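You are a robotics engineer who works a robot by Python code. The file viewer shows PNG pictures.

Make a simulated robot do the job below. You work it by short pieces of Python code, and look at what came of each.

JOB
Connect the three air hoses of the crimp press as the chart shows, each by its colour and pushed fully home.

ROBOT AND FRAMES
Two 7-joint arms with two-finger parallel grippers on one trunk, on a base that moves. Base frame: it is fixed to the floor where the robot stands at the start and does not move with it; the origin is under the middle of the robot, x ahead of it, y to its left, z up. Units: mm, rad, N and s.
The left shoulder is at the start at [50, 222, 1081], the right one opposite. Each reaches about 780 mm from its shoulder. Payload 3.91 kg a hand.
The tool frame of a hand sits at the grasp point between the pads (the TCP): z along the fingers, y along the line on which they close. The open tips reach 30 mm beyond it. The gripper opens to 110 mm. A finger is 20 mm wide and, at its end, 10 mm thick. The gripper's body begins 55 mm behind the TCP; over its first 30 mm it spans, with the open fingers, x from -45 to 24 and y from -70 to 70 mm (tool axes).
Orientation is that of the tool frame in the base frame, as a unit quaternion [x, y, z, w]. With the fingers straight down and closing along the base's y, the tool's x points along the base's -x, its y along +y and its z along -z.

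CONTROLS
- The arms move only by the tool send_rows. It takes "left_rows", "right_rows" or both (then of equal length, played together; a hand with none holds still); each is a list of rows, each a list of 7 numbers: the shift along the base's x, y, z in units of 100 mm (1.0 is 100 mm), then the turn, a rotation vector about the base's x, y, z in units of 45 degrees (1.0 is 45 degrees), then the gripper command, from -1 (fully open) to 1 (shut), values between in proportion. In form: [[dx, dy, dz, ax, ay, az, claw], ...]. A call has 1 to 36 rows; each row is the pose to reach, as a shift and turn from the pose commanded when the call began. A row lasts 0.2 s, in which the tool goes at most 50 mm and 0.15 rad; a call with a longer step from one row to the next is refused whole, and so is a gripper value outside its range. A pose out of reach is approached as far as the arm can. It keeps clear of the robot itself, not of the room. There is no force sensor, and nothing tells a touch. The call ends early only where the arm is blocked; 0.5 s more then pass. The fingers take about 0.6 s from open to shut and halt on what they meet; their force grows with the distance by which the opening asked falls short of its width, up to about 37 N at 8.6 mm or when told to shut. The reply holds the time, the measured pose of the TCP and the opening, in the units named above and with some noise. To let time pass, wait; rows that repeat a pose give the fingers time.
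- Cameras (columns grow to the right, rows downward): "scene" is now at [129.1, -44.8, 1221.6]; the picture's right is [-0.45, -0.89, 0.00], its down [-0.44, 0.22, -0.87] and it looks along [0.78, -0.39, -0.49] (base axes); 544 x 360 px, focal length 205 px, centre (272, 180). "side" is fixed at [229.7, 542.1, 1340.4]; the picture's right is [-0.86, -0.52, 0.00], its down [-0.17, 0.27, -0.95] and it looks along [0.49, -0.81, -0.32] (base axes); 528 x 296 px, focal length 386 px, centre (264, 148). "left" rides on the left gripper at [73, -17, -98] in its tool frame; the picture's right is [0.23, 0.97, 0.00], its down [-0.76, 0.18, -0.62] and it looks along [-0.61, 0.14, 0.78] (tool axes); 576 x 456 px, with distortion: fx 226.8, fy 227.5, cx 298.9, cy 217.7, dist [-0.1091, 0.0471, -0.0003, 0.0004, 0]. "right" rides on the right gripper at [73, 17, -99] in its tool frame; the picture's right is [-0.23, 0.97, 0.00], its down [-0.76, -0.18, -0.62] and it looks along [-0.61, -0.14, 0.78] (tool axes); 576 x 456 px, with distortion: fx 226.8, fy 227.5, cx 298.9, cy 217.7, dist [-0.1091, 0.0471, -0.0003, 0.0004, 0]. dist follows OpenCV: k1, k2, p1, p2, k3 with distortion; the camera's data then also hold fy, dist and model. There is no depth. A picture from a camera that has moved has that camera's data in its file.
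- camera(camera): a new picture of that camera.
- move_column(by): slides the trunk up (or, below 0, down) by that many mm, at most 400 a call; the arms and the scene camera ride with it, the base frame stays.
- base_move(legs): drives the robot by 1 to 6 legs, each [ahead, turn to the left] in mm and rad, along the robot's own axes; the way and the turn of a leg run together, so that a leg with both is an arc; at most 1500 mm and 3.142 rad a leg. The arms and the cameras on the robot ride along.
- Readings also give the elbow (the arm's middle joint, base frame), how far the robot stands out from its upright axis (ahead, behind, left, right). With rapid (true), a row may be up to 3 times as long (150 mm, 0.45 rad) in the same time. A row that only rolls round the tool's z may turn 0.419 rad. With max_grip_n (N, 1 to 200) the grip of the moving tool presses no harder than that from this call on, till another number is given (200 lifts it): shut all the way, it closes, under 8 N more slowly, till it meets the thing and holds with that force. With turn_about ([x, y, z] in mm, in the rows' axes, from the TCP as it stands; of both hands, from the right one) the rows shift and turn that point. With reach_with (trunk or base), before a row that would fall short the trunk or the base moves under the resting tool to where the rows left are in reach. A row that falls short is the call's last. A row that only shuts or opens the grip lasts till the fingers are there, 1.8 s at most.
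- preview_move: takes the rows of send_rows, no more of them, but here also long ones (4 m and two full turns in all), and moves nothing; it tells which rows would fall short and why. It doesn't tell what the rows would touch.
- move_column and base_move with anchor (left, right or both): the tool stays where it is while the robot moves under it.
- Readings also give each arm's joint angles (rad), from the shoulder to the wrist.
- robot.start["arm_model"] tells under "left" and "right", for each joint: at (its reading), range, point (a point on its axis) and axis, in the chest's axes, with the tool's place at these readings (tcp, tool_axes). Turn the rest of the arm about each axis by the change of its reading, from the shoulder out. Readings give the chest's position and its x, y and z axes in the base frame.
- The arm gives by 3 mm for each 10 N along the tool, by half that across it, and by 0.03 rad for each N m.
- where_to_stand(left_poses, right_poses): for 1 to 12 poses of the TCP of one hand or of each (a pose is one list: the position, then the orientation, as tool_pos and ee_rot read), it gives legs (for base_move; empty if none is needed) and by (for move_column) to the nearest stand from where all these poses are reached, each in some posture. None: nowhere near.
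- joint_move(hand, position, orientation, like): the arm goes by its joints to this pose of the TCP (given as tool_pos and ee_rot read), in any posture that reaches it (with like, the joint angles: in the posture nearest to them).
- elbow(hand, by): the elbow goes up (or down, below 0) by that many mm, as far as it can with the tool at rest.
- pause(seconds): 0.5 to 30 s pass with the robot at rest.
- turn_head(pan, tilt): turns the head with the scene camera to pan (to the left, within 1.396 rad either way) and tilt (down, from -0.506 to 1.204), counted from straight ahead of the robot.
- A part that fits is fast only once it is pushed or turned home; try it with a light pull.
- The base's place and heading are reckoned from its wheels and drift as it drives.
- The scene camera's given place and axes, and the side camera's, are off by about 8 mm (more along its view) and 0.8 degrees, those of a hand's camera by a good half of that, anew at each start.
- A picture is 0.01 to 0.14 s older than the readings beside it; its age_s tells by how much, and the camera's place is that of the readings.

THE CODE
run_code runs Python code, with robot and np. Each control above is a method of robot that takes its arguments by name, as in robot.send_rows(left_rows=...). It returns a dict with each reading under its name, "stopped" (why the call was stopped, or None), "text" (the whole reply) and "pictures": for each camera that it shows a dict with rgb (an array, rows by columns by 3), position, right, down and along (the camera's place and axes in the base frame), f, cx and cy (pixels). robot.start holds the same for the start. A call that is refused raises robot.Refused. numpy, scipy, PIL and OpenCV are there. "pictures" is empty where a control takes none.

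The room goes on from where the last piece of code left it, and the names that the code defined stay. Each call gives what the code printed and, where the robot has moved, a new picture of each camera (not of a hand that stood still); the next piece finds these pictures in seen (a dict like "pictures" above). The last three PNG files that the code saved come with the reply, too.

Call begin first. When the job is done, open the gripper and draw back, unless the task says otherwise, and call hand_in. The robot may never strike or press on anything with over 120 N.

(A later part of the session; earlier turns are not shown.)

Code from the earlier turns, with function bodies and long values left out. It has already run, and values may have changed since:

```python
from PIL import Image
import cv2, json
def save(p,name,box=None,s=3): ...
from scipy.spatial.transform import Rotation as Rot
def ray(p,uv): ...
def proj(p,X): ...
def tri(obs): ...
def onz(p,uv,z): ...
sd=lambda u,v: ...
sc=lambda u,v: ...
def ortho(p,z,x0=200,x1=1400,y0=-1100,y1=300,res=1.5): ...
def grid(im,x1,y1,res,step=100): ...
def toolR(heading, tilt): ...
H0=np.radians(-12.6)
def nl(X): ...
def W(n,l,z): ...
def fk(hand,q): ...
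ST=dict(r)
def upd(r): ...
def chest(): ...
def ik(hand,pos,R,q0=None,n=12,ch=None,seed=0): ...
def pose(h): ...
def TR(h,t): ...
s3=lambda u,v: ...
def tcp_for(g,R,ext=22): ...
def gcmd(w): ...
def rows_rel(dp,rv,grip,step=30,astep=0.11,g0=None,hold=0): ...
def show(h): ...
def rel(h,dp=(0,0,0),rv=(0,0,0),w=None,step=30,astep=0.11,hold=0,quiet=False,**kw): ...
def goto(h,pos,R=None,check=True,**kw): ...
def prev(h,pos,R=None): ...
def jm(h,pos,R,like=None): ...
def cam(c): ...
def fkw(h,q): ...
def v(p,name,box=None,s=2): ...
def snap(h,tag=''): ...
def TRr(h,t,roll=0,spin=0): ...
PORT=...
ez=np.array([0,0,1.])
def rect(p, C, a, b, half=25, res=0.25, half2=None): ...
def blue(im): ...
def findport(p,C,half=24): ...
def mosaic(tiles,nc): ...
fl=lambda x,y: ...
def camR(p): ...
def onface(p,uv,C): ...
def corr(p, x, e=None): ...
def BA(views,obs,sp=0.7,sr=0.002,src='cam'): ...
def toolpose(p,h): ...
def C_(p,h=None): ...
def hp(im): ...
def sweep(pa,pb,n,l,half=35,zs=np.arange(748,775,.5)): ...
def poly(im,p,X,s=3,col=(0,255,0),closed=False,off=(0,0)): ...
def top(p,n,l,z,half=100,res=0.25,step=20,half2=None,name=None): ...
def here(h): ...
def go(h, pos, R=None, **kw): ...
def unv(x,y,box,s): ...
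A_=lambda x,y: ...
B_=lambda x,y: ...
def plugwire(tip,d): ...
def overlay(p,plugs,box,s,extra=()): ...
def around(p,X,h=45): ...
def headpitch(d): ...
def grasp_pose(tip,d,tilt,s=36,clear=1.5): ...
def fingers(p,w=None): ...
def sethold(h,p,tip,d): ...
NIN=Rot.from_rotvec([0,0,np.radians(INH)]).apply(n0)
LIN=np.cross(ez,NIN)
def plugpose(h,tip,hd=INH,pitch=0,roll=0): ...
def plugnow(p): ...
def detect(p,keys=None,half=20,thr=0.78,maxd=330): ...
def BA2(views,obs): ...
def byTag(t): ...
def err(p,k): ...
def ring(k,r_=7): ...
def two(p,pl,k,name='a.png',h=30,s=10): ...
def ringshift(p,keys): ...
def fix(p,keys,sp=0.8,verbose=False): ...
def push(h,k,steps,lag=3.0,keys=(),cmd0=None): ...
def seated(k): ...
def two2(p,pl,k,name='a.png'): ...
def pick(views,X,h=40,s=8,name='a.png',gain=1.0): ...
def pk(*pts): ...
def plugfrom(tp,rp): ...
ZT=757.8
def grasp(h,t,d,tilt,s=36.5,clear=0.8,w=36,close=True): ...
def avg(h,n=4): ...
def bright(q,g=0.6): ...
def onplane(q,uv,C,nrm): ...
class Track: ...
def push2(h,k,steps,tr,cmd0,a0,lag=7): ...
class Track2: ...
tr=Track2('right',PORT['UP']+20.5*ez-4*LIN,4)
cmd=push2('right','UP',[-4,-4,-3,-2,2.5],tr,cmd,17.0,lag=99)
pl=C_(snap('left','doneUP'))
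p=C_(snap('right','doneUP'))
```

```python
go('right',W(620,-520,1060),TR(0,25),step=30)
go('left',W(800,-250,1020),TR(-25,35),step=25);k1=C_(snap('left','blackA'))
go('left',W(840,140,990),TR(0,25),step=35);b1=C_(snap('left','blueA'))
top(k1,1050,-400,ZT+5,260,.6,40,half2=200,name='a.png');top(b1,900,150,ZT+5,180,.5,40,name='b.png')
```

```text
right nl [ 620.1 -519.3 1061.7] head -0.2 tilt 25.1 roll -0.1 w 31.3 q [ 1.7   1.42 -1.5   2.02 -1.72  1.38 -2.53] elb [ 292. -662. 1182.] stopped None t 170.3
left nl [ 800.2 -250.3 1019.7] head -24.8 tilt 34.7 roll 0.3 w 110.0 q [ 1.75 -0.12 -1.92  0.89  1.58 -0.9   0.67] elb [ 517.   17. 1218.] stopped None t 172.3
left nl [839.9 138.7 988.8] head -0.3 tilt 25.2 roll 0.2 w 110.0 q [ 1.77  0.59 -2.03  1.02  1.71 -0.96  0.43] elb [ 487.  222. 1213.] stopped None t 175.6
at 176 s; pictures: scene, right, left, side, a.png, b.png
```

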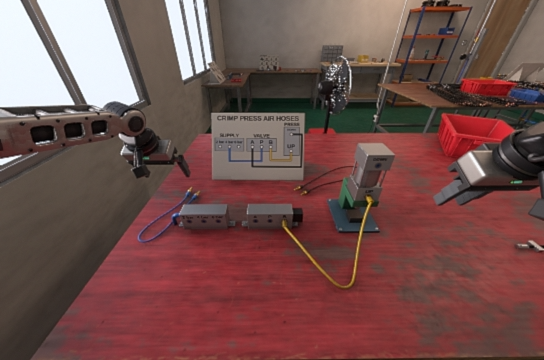

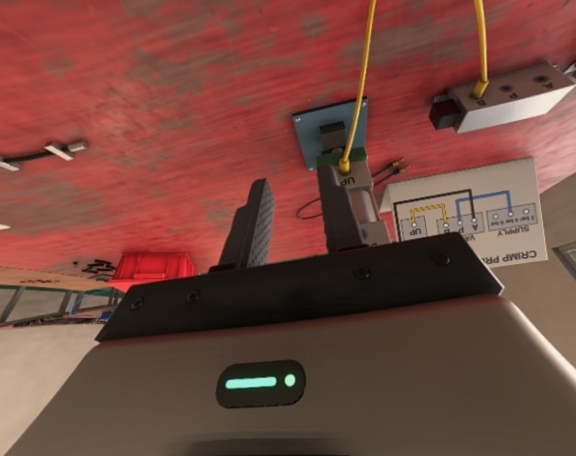

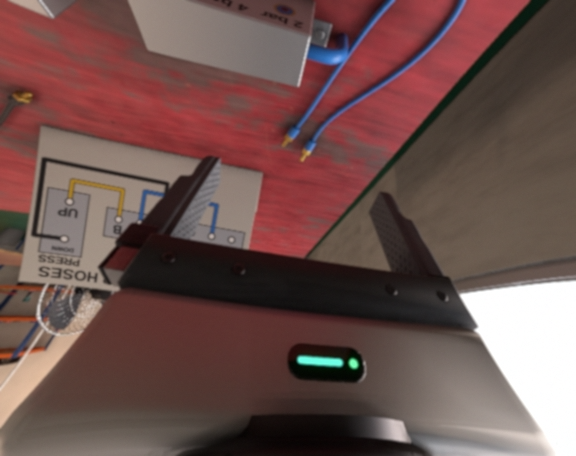

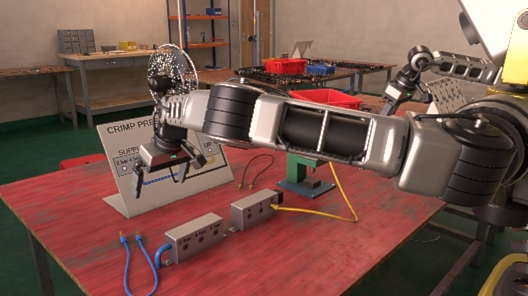

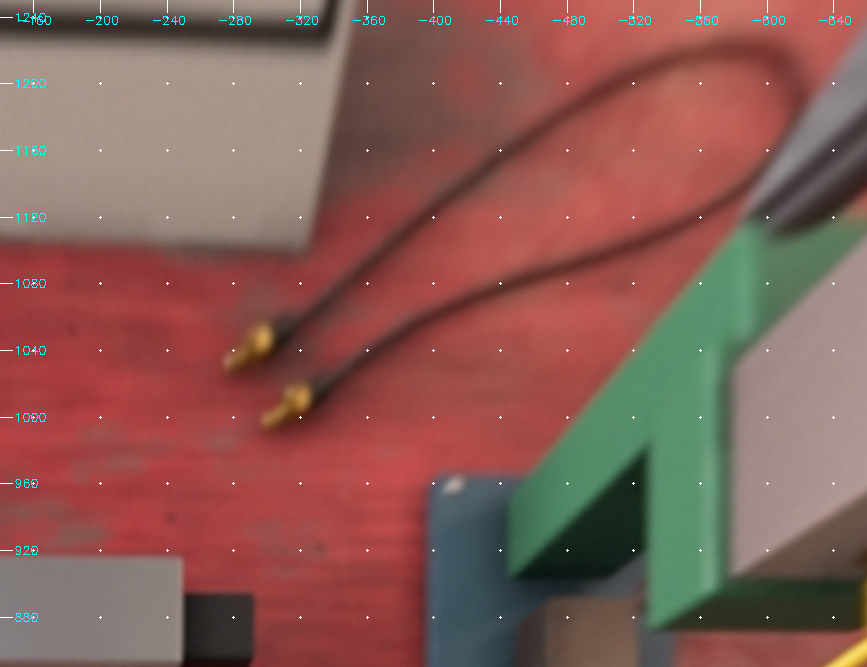

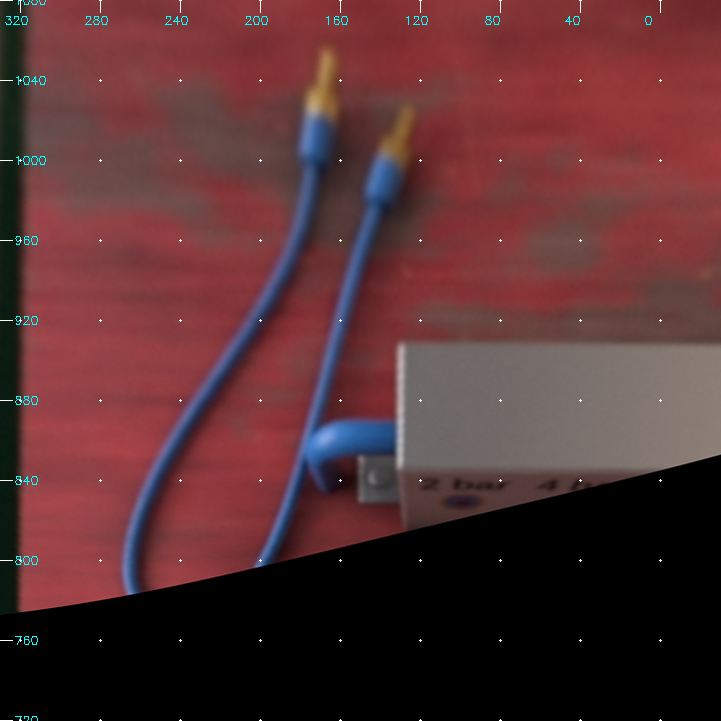

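```python
def stance(n,l,hd,z): return W(n,l,z),Rot.from_rotvec([0,0,H0+np.radians(hd)]).as_matrix()
ch=stance(195,-250,-82,1030)
for tilt in (30,38):
  R=TR(-62,tilt);g=W(1035,-319,765)-27*R.as_matrix()[:,2]
  for q,e,m in ik('left',g,R,q0=[1.5,1.3,-2,.8,1.6,-1,.5],n=6,ch=ch): print(tilt,q,e,round(m,2))
go('right',W(660,-240,1010),TR(0,20),step=35)
go('left',W(580,250,1080),TR(-10,20),step=35)
print(ST['stands out'],ST['trunk travel left (down, up)'],nl(ST['chest position']),ST['robot x, y, heading'])
```

```text
30 [ 2.015  1.849 -2.075  0.63   1.991 -1.102 -0.971] [ 702.48  -174.036  993.313] 0.49
30 [ 0.676  1.12   1.699  0.631 -0.28  -1.56  -1.371] [ 705.291 -297.329  941.225] 0.45
30 [ 0.118  1.121  1.433  0.631  0.483 -1.534 -1.124] [ 698.206 -245.793  919.767] 0.47
30 [-1.059  1.281  1.07   0.631 -1.222  1.123  2.18 ] [ 701.804 -174.105  988.255] 0.09
30 [-1.059  1.281  1.07   0.631 -1.223  1.123  2.18 ] [ 701.803 -174.105  988.252] 0.09
38 [ 2.109  1.962 -2.027  0.718  1.963 -1.047 -1.023] [ 690.282 -151.497  972.823] 0.54
38 [ 0.251  1.756 -1.642  0.719  0.582  0.897  1.548] [ 713.857 -217.321 1063.841] 0.68
38 [ 0.917  1.122  1.932  0.719 -0.551 -1.522 -1.583] [ 707.384 -314.036  956.165] 0.48
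38 [ 0.033  1.049  1.537  0.719  0.611 -1.509 -1.162] [ 688.12  -236.154  899.274] 0.5
38 [-1.122  1.196  1.096  0.719 -1.069  1.012  2.1  ] [ 691.705 -150.743  981.713] 0.03
38 [-0.923  1.159  1.142  0.719 -1.317  1.093  2.137] [ 688.629 -153.749  961.582] 0.23
right nl [ 661.  -239.1 1011.5] head -0.3 tilt 20.2 roll 0.2 w 31.3 q [ 1.64  0.54 -1.59  1.83 -1.85  1.47 -1.84] elb [ 492. -506. 1189.] stopped None t 178.3
left nl [ 578.5  249.3 1080.3] head -10.1 tilt 20.0 roll -0.3 w 110.0 q [ 2.26  1.54 -1.96  1.99  1.62 -1.5   0.28] elb [ 258.  369. 1182.] stopped None t 180.5
[503.0, 293.0, 578.0, 416.0] [-411.0, 71.0] [ 181.758 -150.27  1169.3  ] [145.2, -186.2, -0.221]
at 180 s; pictures: scene, right, left, side
```

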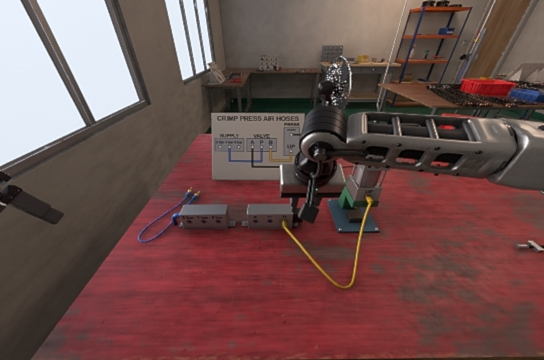

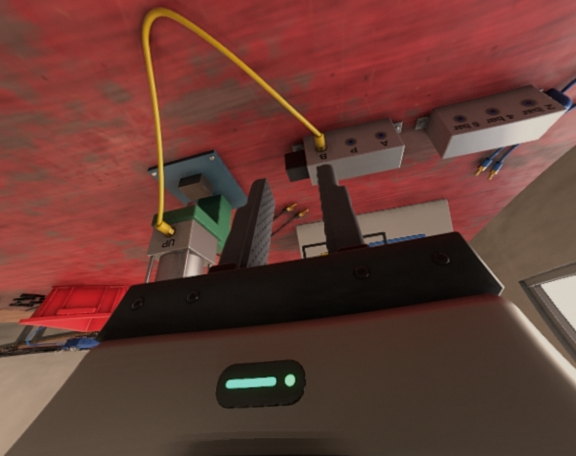

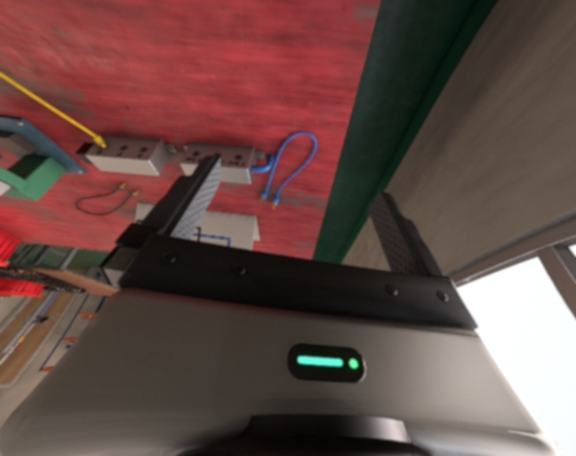

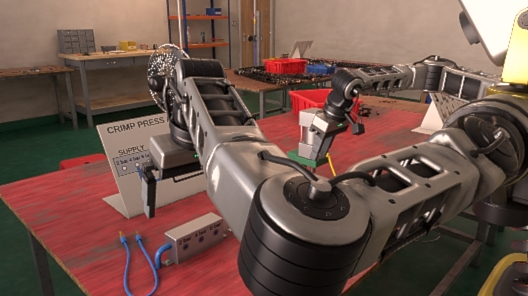

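```python
r=upd(robot.base_move(legs=[[0,float(np.radians(-82))],[100,0]]));print(r['stopped'],r['robot x, y, heading'],nl(r['chest position']));show('left');show('right')
upd(robot.turn_head(pan=1.3,tilt=0.55))
```

```text
None [136.9, -289.0, -1.655] [ 195.18  -250.659 1169.   ]
left nl [ 647.6 -588.  1079.7] head -92.0 tilt 19.9 roll -0.4 w 110.0 q [ 2.25  1.54 -1.96  1.99  1.62 -1.5   0.28] elb [ 719. -255. 1180.] stopped None t 185.4
right nl [ 174.2 -738.2 1010.3] head -82.1 tilt 20.1 roll 0.2 w 31.3 q [ 1.66  0.54 -1.61  1.83 -1.83  1.45 -1.84] elb [-117. -609. 1195.] stopped None t 185.4
at 187 s; pictures: scene, right, left, side
```

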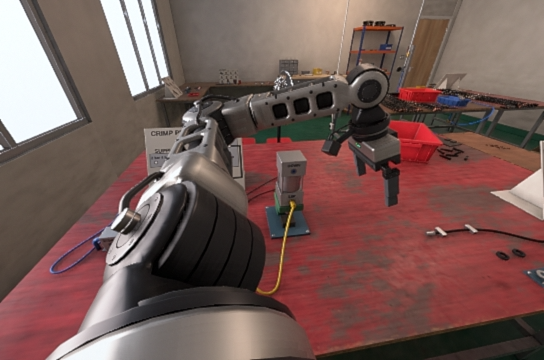

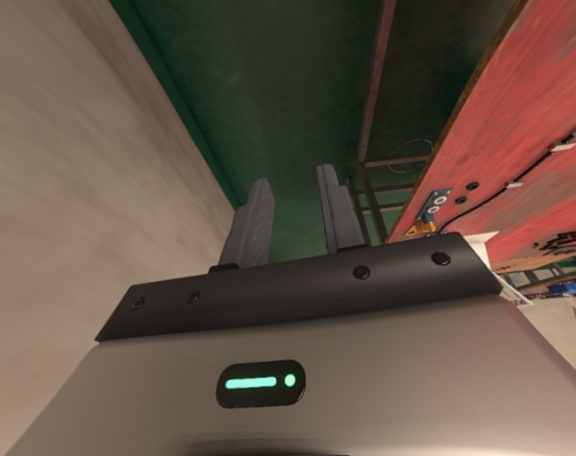

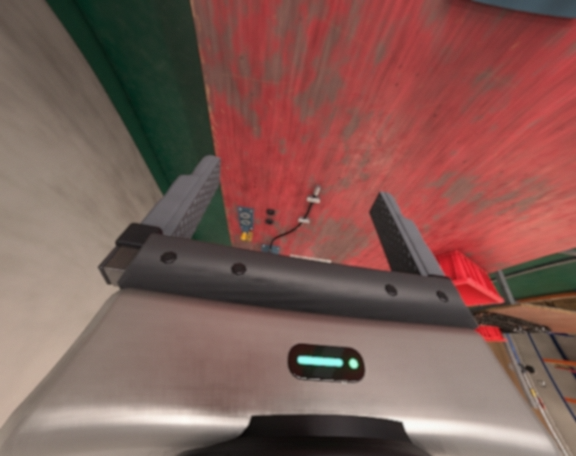

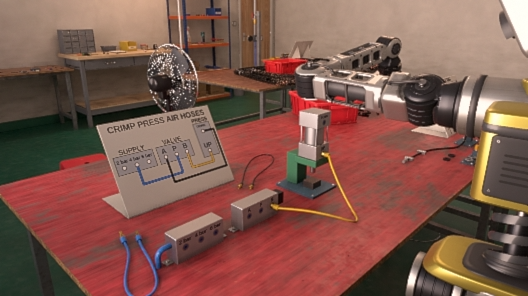

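```python
prev('left',W(900,-260,1130),TR(-62,30))
go('left',W(760,-440,1130),TR(-80,25),step=35)
go('left',W(920,-250,1080),TR(-62,30),step=35)
r=upd(robot.move_column(by=-120));show('left')
p=C_(snap('left','blackB'));top(p,1030,-320,ZT+7,120,.3,20,name='a.png')
```

```text
every row is in reach
left nl [ 760.2 -438.9 1129.7] head -79.8 tilt 24.9 roll -0.0 w 110.0 q [ 2.24  1.98 -1.5   1.96  1.57 -1.87  0.01] elb [ 689. -151. 1106.] stopped None t 188.9
left nl [ 918.2 -251.5 1081.6] head -62.4 tilt 30.0 roll 0.2 w 110.0 q [ 1.98  2.26 -1.28  1.42  1.48 -1.67 -0.55] elb [ 641.  -78. 1102.] stopped None t 191.0
left nl [ 918.6 -251.8  962.1] head -62.4 tilt 30.0 roll 0.3 w 110.0 q [ 2.    2.26 -1.29  1.42  1.46 -1.68 -0.55] elb [640. -79. 982.] stopped None t 193.0
at 194 s; pictures: scene, right, left, side, a.png
```

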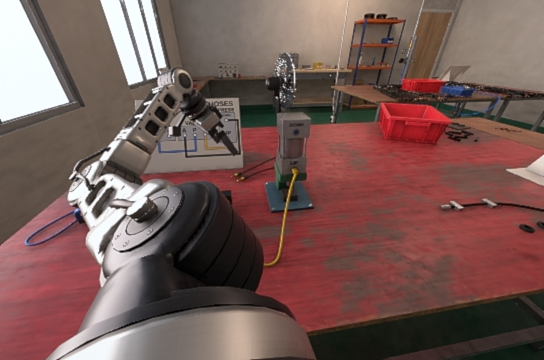

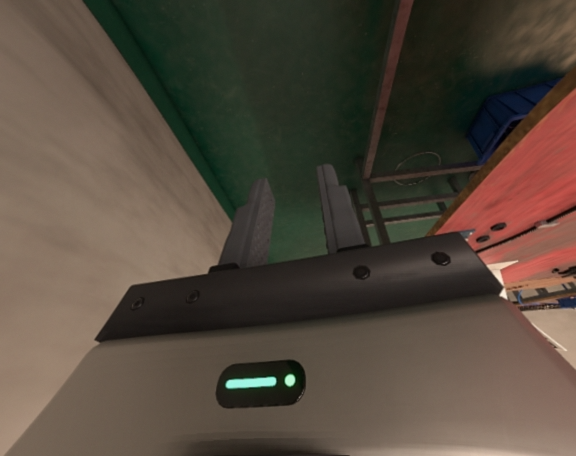

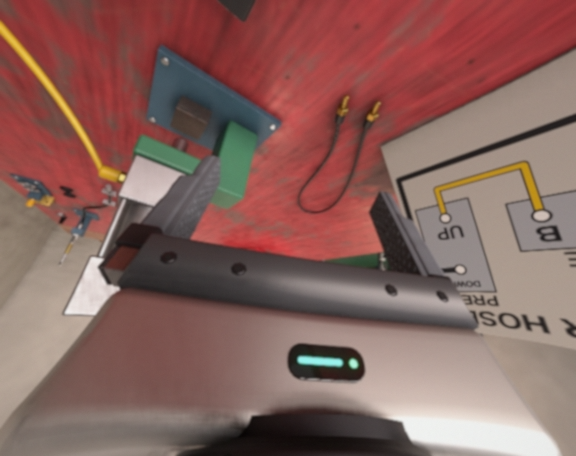

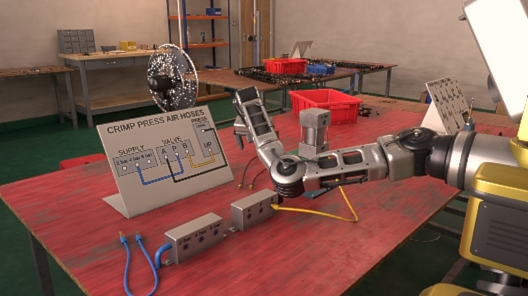

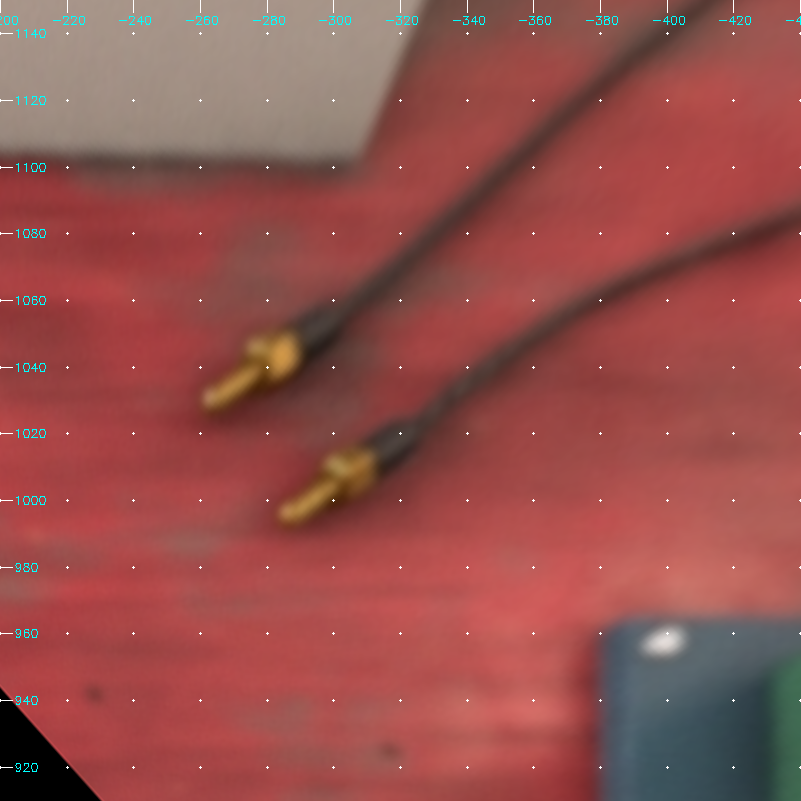

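```python
RG=TR(-57,25);g=W(1028,-298.5,ZT+7);G=g-28*RG.as_matrix()[:,2]
prev('left',G,RG)
go('left',G+45*ez,RG,w=76,step=20)
p=C_(snap('left','blackC'));top(p,1030,-300,ZT+7,80,.2,20,name='a.png')
Image.fromarray(overlay(p,[],(180,60,420,300),4,fingers(p))).save('b.png')
```

```text
every row is in reach
left nl [1023.  -289.4  835.5] head -57.2 tilt 25.4 roll -0.3 w 76.0 q [ 2.18  1.93 -1.83  0.74  1.51 -1.31 -0.77] elb [ 697. -164. 1000.] stopped None t 195.8
at 196 s; pictures: scene, left, side, a.png, b.png
```

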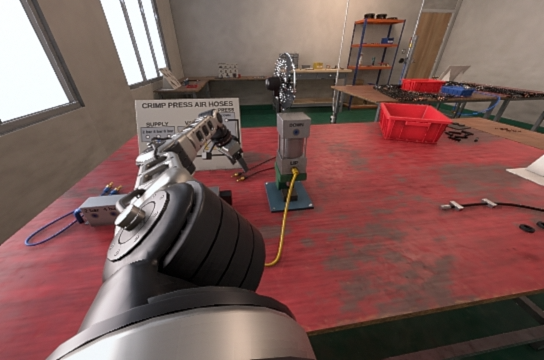

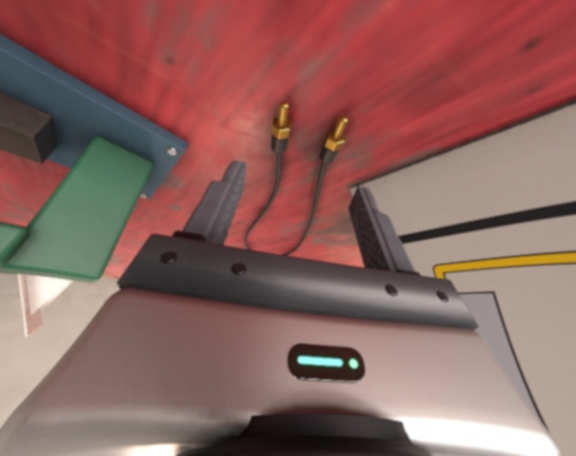

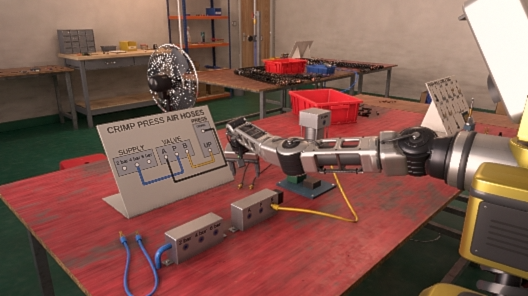

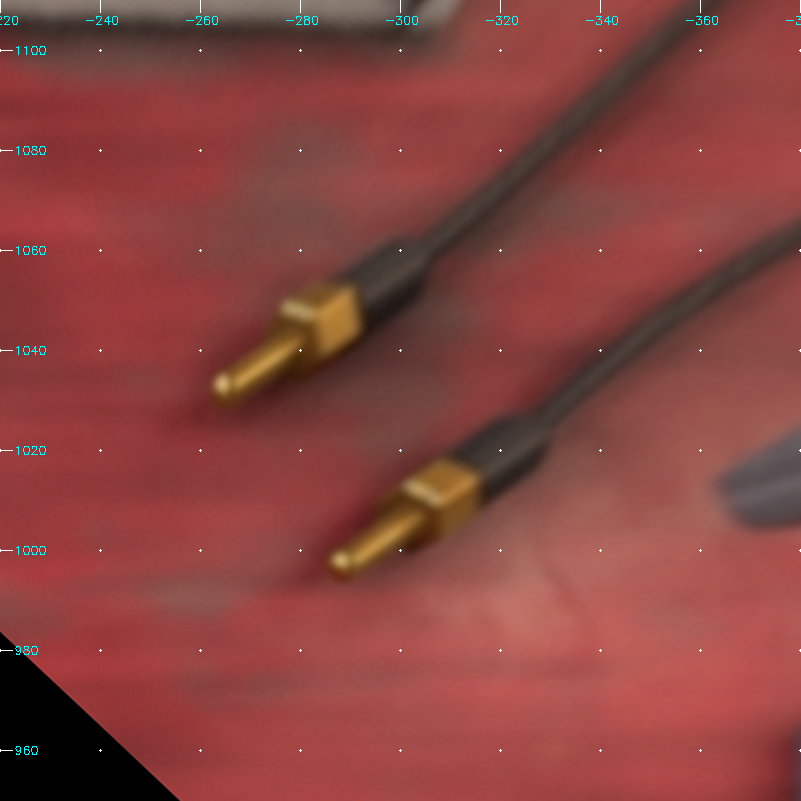

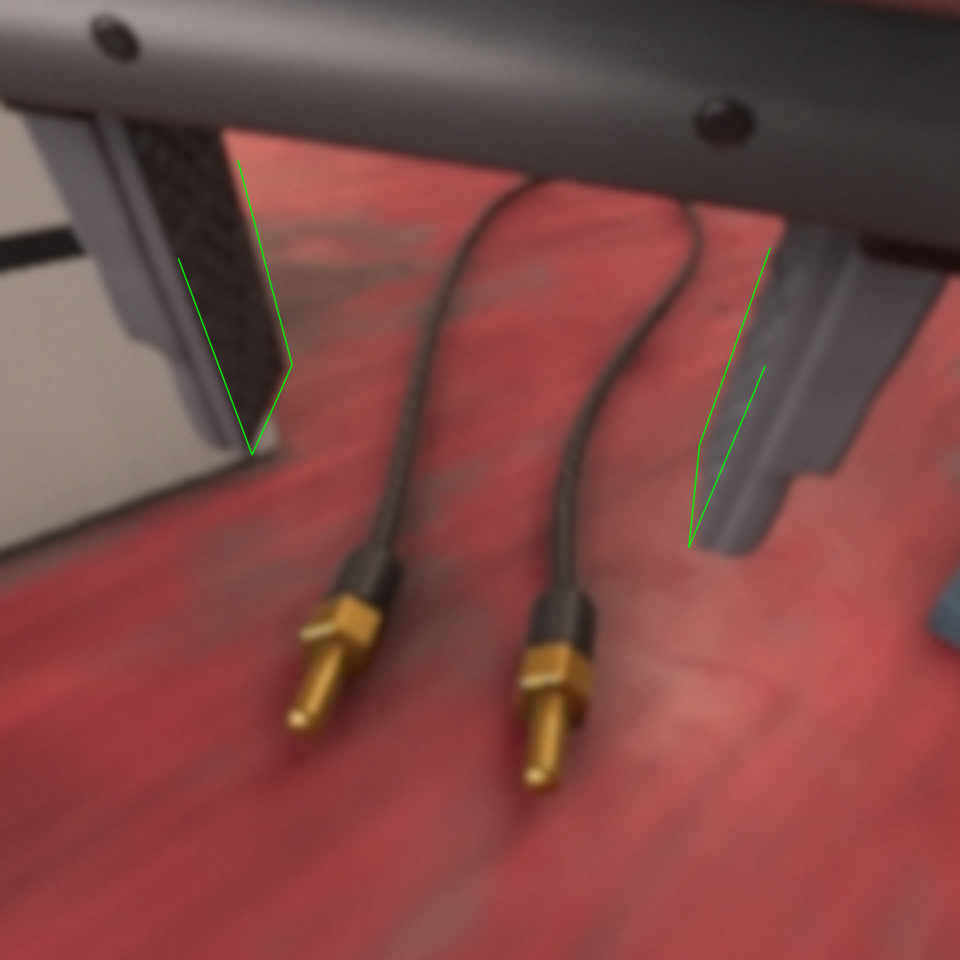

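```python
g=W(1031.5,-301.5,ZT+7.2);G=g-27.3*RG.as_matrix()[:,2]
go('left',G+15*ez,RG,step=10);go('left',G,RG,step=6)
p1=C_(snap('left','blackD'))
for w in (60,48,38): rel('left',w=w,hold=0,quiet=True)
rel('left',w=0,hold=2)
p=C_(snap('left','blackE'))
Image.fromarray(np.hstack([overlay(bright(q,.8),[],(230,100,370,240),5) for q in(p1,p)])).save('a.png')
```

```text
left nl [1023.9 -292.6  805.4] head -57.1 tilt 24.7 roll -0.4 w 76.0 q [ 2.26  1.92 -2.    0.68  1.56 -1.24 -0.8 ] elb [ 700. -172.  992.] stopped None t 197.3
left nl [1023.8 -290.4  790.3] head -57.0 tilt 25.2 roll 0.0 w 75.9 q [ 2.31  1.92 -2.07  0.65  1.58 -1.2  -0.83] elb [ 698. -175.  986.] stopped None t 198.2
left nl [1022.7 -290.9  790.8] head -57.1 tilt 25.0 roll -0.1 w 28.1 q [ 2.31  1.92 -2.07  0.66  1.58 -1.2  -0.83] elb [ 695. -174.  987.] stopped None t 206.1
at 208 s; pictures: scene, left, side, a.png
```

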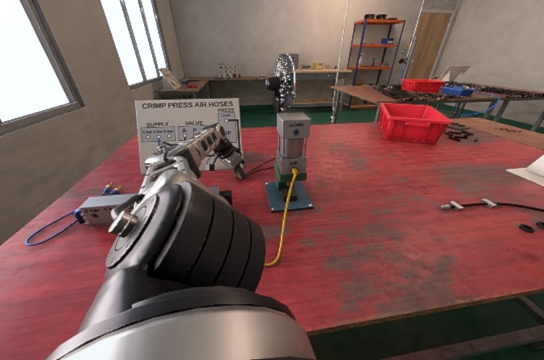

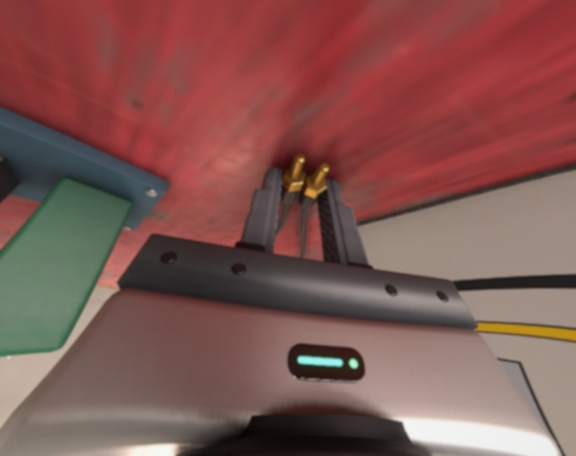

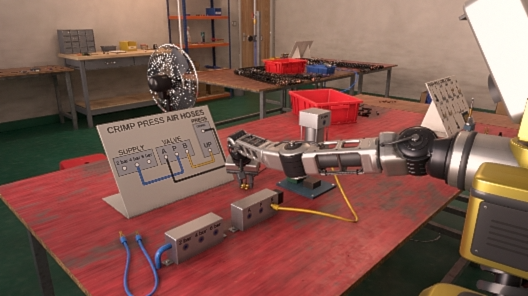

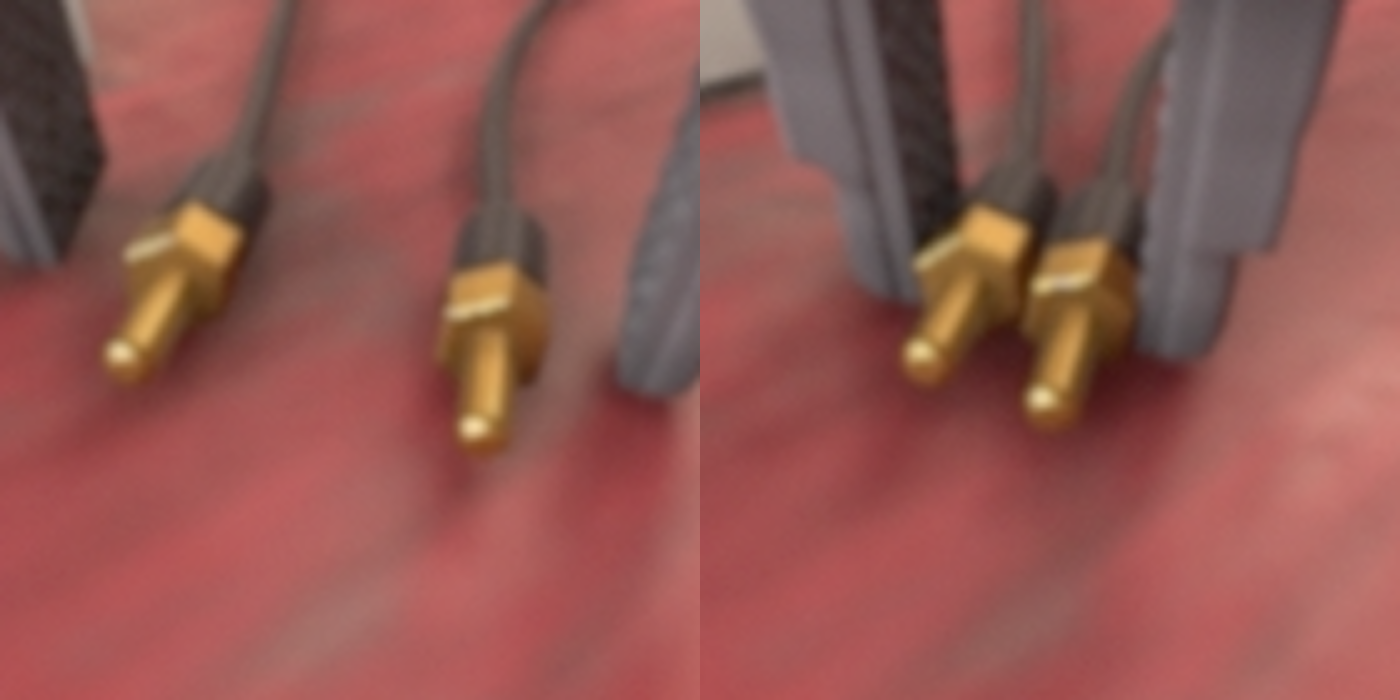

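```python
rel('left',[0,0,40],step=12)
go('left',W(975,-190,960),TR(-57,25),step=20)
s1=cam('side')
r=upd(robot.move_column(by=170));show('left')
s2=cam('side')
Image.fromarray(np.hstack([cv2.resize(s['rgb'][20:260,130:400],None,fx=3,fy=3,interpolation=cv2.INTER_CUBIC) for s in(s1,s2)])).save('a.png')
```

```text
left nl [1023.5 -290.4  828.2] head -56.9 tilt 24.9 roll 0.2 w 28.1 q [ 2.18  1.92 -1.88  0.73  1.52 -1.28 -0.77] elb [ 698. -163.  999.] stopped None t 211.3
left nl [ 975.3 -190.4  960.2] head -56.8 tilt 25.2 roll 0.1 w 28.1 q [ 1.86  2.12 -1.17  0.98  1.38 -1.69 -0.75] elb [ 663.  -99. 1022.] stopped None t 214.5
left nl [ 973.8 -189.9 1129. ] head -56.8 tilt 25.1 roll 0.1 w 28.1 q [ 1.86  2.12 -1.16  0.99  1.37 -1.7  -0.75] elb [ 661.  -98. 1190.] stopped None t 218.0
at 219 s; pictures: scene, right, left, side, a.png
```

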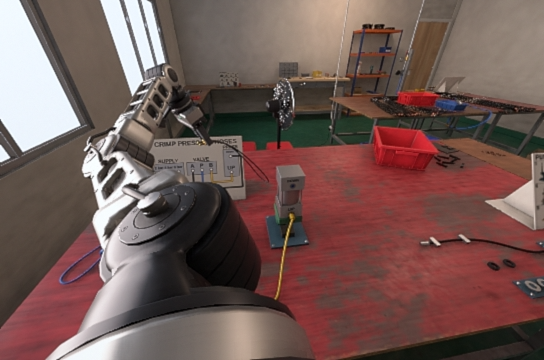

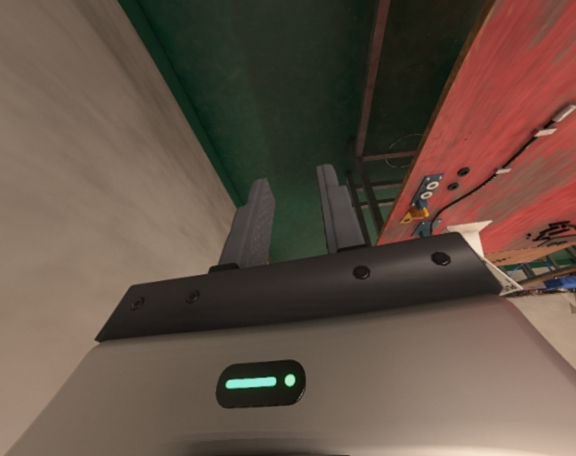

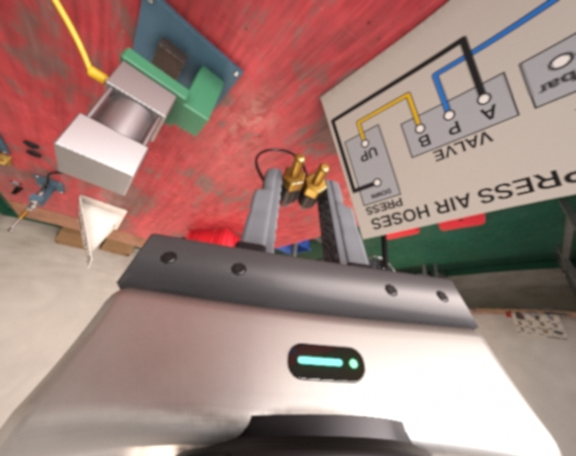

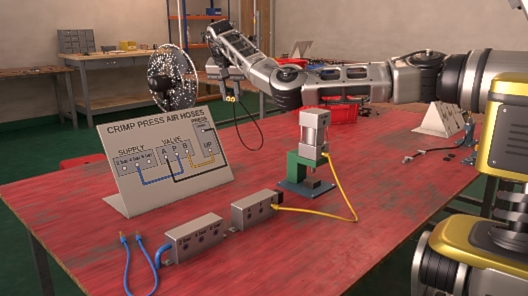

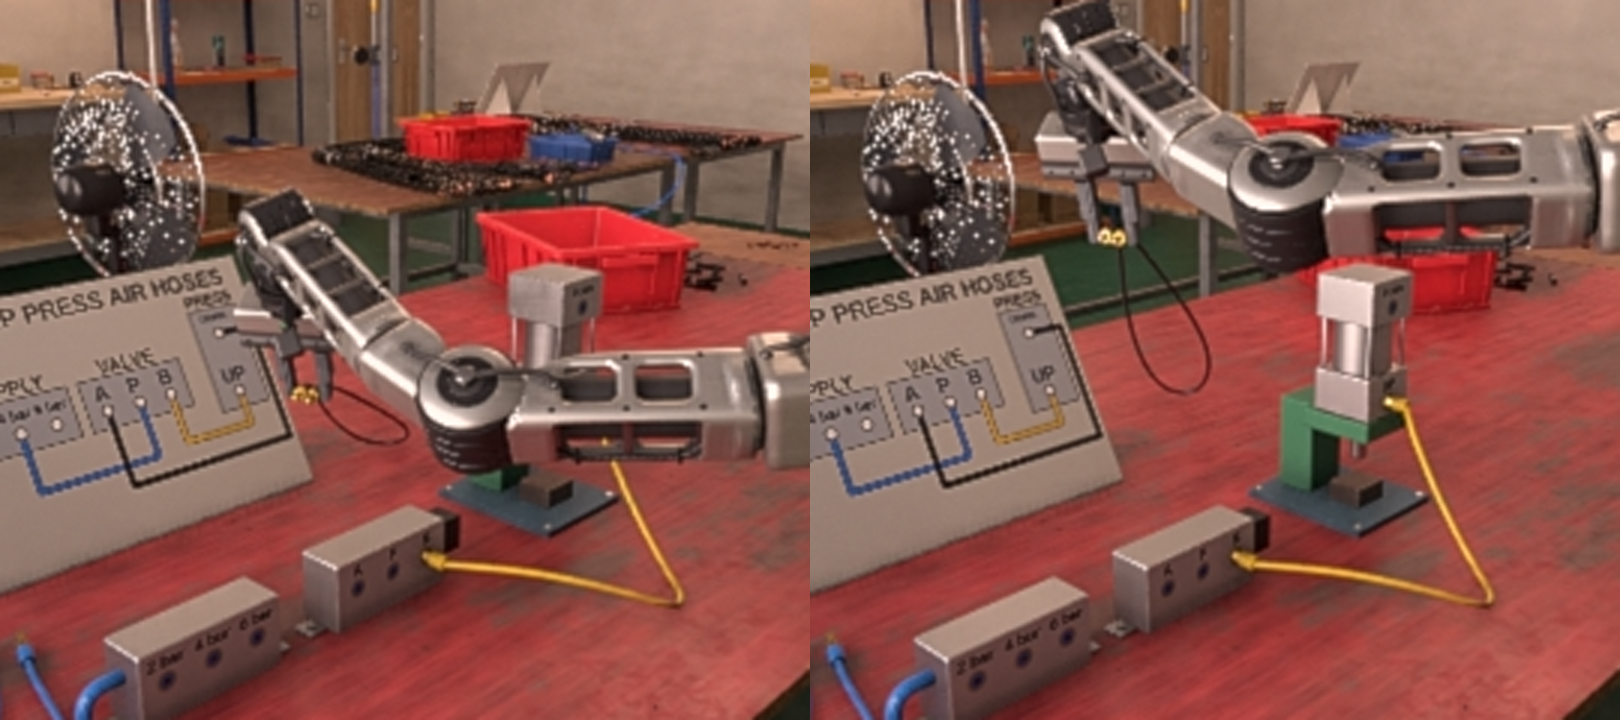

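```python
go('left',W(900,-130,1270),TR(-50,20),step=25)
go('left',W(730,-100,1270),TR(-20,15),step=20,astep=.06)
r=upd(robot.base_move(legs=[[0,float(np.radians(-8))],[-95,0],[0,float(np.radians(90))]],anchor='left'));print(r['stopped'],r['robot x, y, heading'],nl(r['chest position']));show('left');show('right')
upd(robot.turn_head(pan=0,tilt=0.65))
```

```text
left nl [ 899.3 -128.9 1267.7] head -50.1 tilt 20.3 roll -0.3 w 28.1 q [ 1.33  2.31 -0.75  1.04  1.62 -1.92 -0.59] elb [ 624.  -59. 1278.] stopped None t 223.3
left nl [ 810.8 -114.1 1269.2] head -34.2 tilt 17.3 roll -0.5 w 28.1 q [ 1.46  2.56 -0.78  1.5   1.69 -2.01 -0.13] elb [ 564.   -8. 1254.] stopped None t 225.7
None [136.9, -289.0, -1.657] [ 194.204 -250.878 1217.2  ]
left nl [ 812.1 -114.4 1269.8] head -34.5 tilt 17.4 roll -0.7 w 28.1 q [ 1.46  2.56 -0.78  1.49  1.69 -2.01 -0.14] elb [ 562.  -11. 1256.] stopped None t 227.2
right nl [ 172.2 -737.3 1061.1] head -82.1 tilt 20.1 roll 0.3 w 31.3 q [ 1.66  0.54 -1.61  1.83 -1.83  1.46 -1.84] elb [-120. -611. 1242.] stopped None t 227.2
at 230 s; pictures: scene, left, side
```

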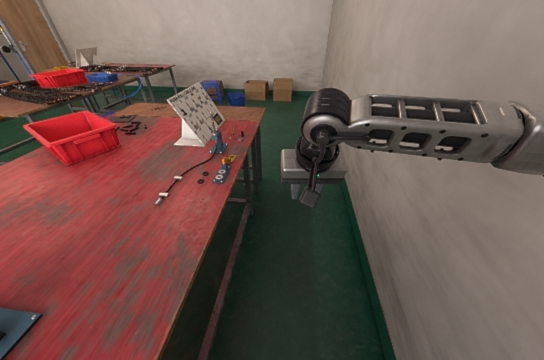

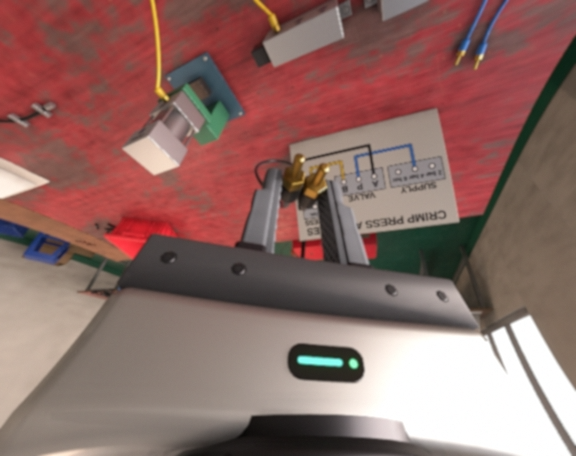

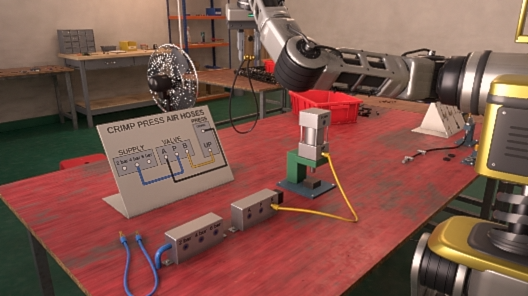

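```python
print(r['text'][:300])
r=upd(robot.base_move(legs=[[-100,0],[0,float(np.radians(82))]],anchor='left'));print(r['text'][:200]);print(r['stopped'],r['robot x, y, heading'],nl(r['chest position']));show('left');show('right')
```

```text
clock: 227.2
left_tool_pos: [767.6, -288.8, 1269.8]
left_ee_rot: [0.394, 0.906, -0.066, 0.136]
left_width: 28.1
left_joint angles: [1.464, 2.56, -0.78, 1.492, 1.689, -2.007, -0.136]
left_elbow: [546.2, -133.1, 1256.5]
right_tool_pos: [7.2, -757.1, 1061.1]
right_ee_rot: [0.725, 0.667, -0.127, 0.12]
r
clock: 237.8
left_tool_pos: [767.6, -291.1, 1269.0]
left_ee_rot: [0.395, 0.906, -0.068, 0.136]
left_width: 28.1
left_joint angles: [1.094, 1.957, -0.487, 1.623, 1.726, -1.892, 0.316]
left_elbow: [624.
None [146.3, -189.7, -1.343] [ 181.996 -150.421 1216.3  ]
left nl [ 812.6 -116.6 1269. ] head -34.7 tilt 17.5 roll -0.9 w 28.1 q [ 1.09  1.96 -0.49  1.62  1.73 -1.89  0.32] elb [ 618.   99. 1279.] stopped None t 237.8
right nl [ 312.5 -619.3 1061.4] head -64.0 tilt 20.1 roll 0.3 w 31.3 q [ 1.66  0.55 -1.61  1.83 -1.83  1.46 -1.84] elb [  -7. -589. 1241.] stopped None t 237.8
at 238 s; pictures: scene, right, side
```

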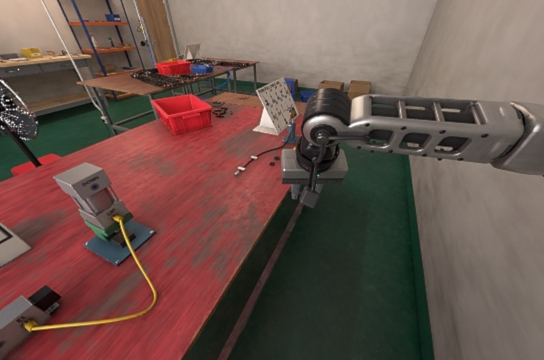

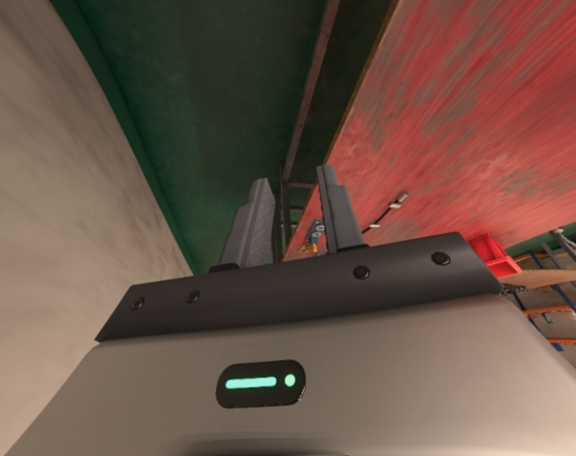

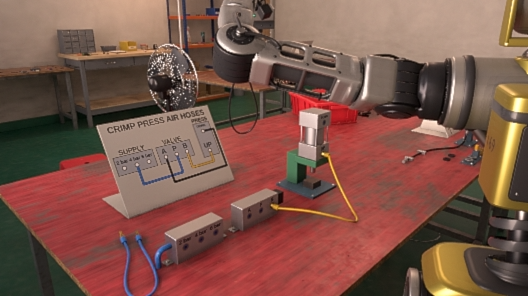

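```python
go('right',W(150,-700,1060),step=35)
go('left',W(740,-150,1220),TR(-34,22),step=20)
for i in range(4):
    dh=H0-ST['robot x, y, heading'][2]
    if abs(dh)<0.01: break
    r=upd(robot.base_move(legs=[[0,float(dh)]],anchor='left'));print(r['stopped'],r['robot x, y, heading'],nl(r['chest position']));show('left')
show('right')
```

```text
right nl [ 147.8 -698.4 1061.2] head -64.1 tilt 20.2 roll 0.3 w 31.3 q [ 1.64  1.07 -1.58  1.93 -1.78  1.37 -2.26] elb [-155. -547. 1227.] stopped None t 242.4
left nl [ 741.2 -151.4 1218.8] head -34.0 tilt 21.5 roll 0.1 w 28.1 q [ 1.16  2.16 -0.69  2.08  1.83 -1.6   0.59] elb [ 575.  135. 1292.] stopped None t 244.8
None [144.0, -187.3, -1.175] [ 181.975 -150.324 1216.   ]
left nl [ 740.2 -151.8 1220.6] head -33.9 tilt 21.8 roll 0.1 w 28.1 q [ 0.9   1.81 -0.35  2.02  1.72 -1.71  0.68] elb [ 604.  133. 1272.] stopped None t 247.6
None [141.6, -184.1, -0.23] [ 181.064 -150.835 1224.2  ]
left nl [ 739.3 -156.8 1220.7] head -34.0 tilt 21.7 roll 0.3 w 28.1 q [ 1.61  0.08 -0.96  1.13  1.17 -1.78  0.34] elb [ 532.   76. 1247.] stopped None t 256.5
None [144.8, -185.8, -0.215] [ 181.042 -150.737 1224.2  ]
left nl [ 740.3 -156.8 1221.9] head -33.9 tilt 21.6 roll 0.2 w 28.1 q [ 1.62  0.07 -0.97  1.1   1.17 -1.78  0.33] elb [ 525.   79. 1250.] stopped None t 258.0
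right nl [ 661.7 -417.5 1061. ] head 0.3 tilt 20.0 roll -0.0 w 31.3 q [ 1.58  1.07 -1.53  1.92 -1.81  1.38 -2.27] elb [ 393. -624. 1228.] stopped None t 258.0
at 258 s; pictures: scene, right, left, side
```

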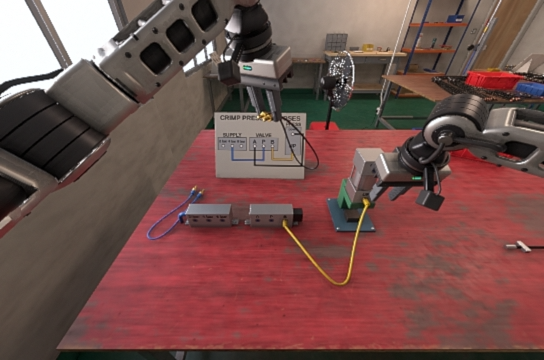

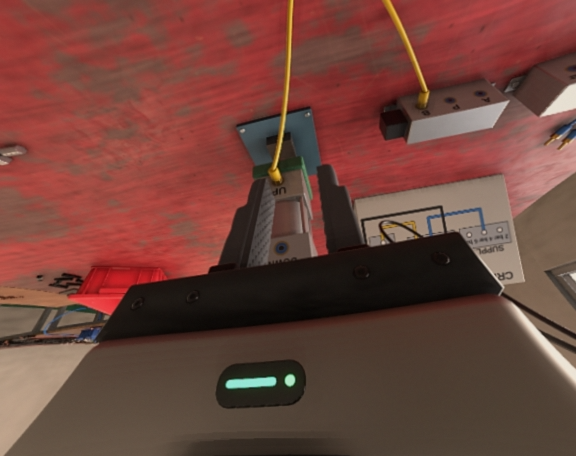

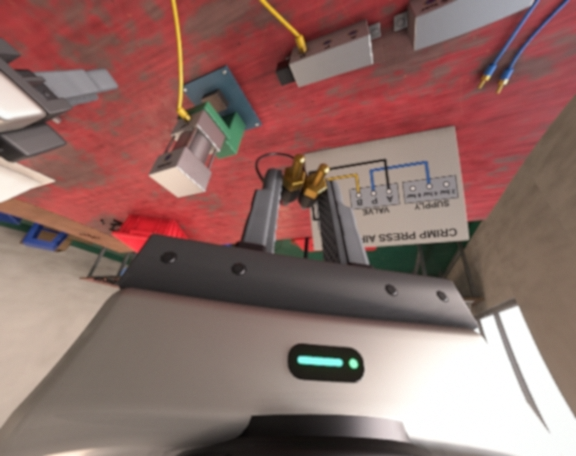

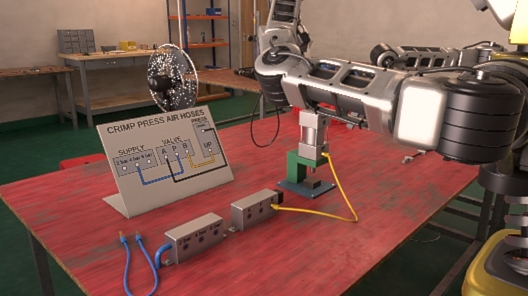

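```python
go('right',W(620,-560,1130),TR(0,20),step=35)
upd(robot.elbow(hand='left',by=120));show('left')
go('left',W(660,-130,1200),TR(10,22),step=20,astep=.06)
r=upd(robot.move_column(by=-90));show('left')
prev('left',W(630,-170,1050),TR(88,25))
```

```text
right nl [ 618.5 -558.7 1130. ] head 0.2 tilt 20.0 roll 0.3 w 31.3 q [ 1.67  1.42 -1.4   1.86 -1.62  1.51 -2.7 ] elb [ 298. -667. 1233.] stopped None t 263.9
left nl [ 740.3 -157.2 1221.4] head -33.9 tilt 21.6 roll 0.2 w 28.1 q [ 2.09  0.14 -1.86  1.11  2.   -1.28  0.32] elb [ 490.   98. 1369.] stopped None t 266.0
left nl [ 659.4 -129.  1199.5] head 10.0 tilt 22.0 roll 0.0 w 28.1 q [ 2.35  0.17 -2.05  1.56  1.97 -1.26  1.38] elb [ 449.  105. 1426.] stopped None t 269.9
left nl [ 661.2 -128.9 1110.8] head 9.8 tilt 22.1 roll 0.1 w 28.1 q [ 2.35  0.17 -2.06  1.56  1.98 -1.25  1.38] elb [ 449.  102. 1337.] stopped None t 271.9
every row is in reach
at 273 s; pictures: scene, right, left, side
```

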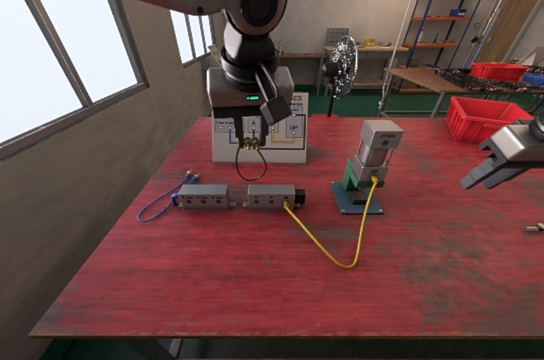

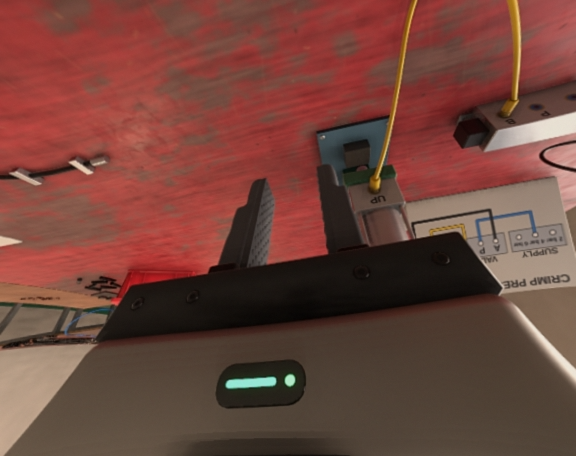

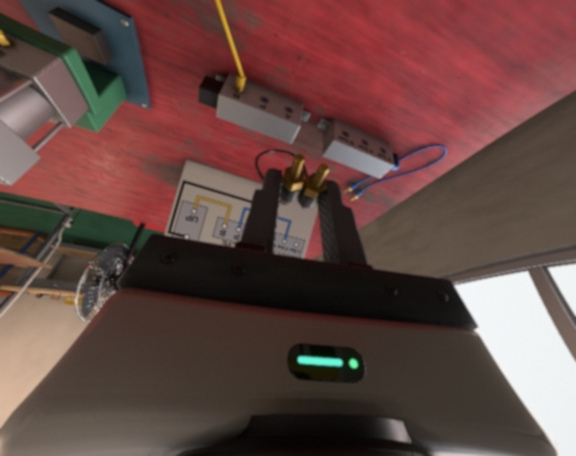

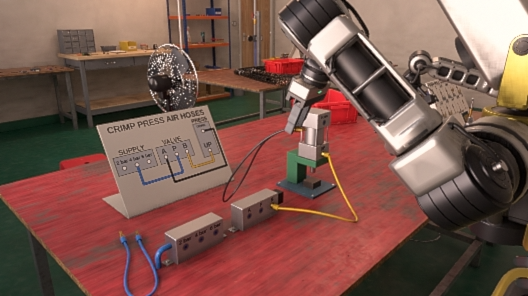

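```python
go('left',W(630,-90,1110),TR(88,25),step=20,astep=.06)
go('left',W(630,-130,930),TR(88,25),step=20)
s1=cam('scene')
go('left',W(630,-170,825),TR(88,25),step=15)
save(s1,'a.png',(100,140,420,340),4)
```

```text
left nl [ 630.4  -91.2 1109.2] head 88.1 tilt 24.9 roll 0.0 w 28.1 q [ 2.37 -0.04 -2.23  1.31  2.29 -1.66  2.48] elb [ 447.   46. 1339.] stopped None t 281.7
left nl [ 632.1 -130.5  926.8] head 87.7 tilt 25.0 roll 0.0 w 28.1 q [ 1.97 -0.15 -2.25  1.31  2.04 -1.44  2.72] elb [ 508.   13. 1234.] stopped None t 285.0
left nl [ 629.6 -170.5  826.5] head 88.2 tilt 25.1 roll -0.2 w 28.1 q [ 1.56 -0.23 -2.08  1.05  1.66 -1.54  2.8 ] elb [ 520.  -12. 1116.] stopped None t 288.6
at 289 s; pictures: scene, left, side, a.png
```

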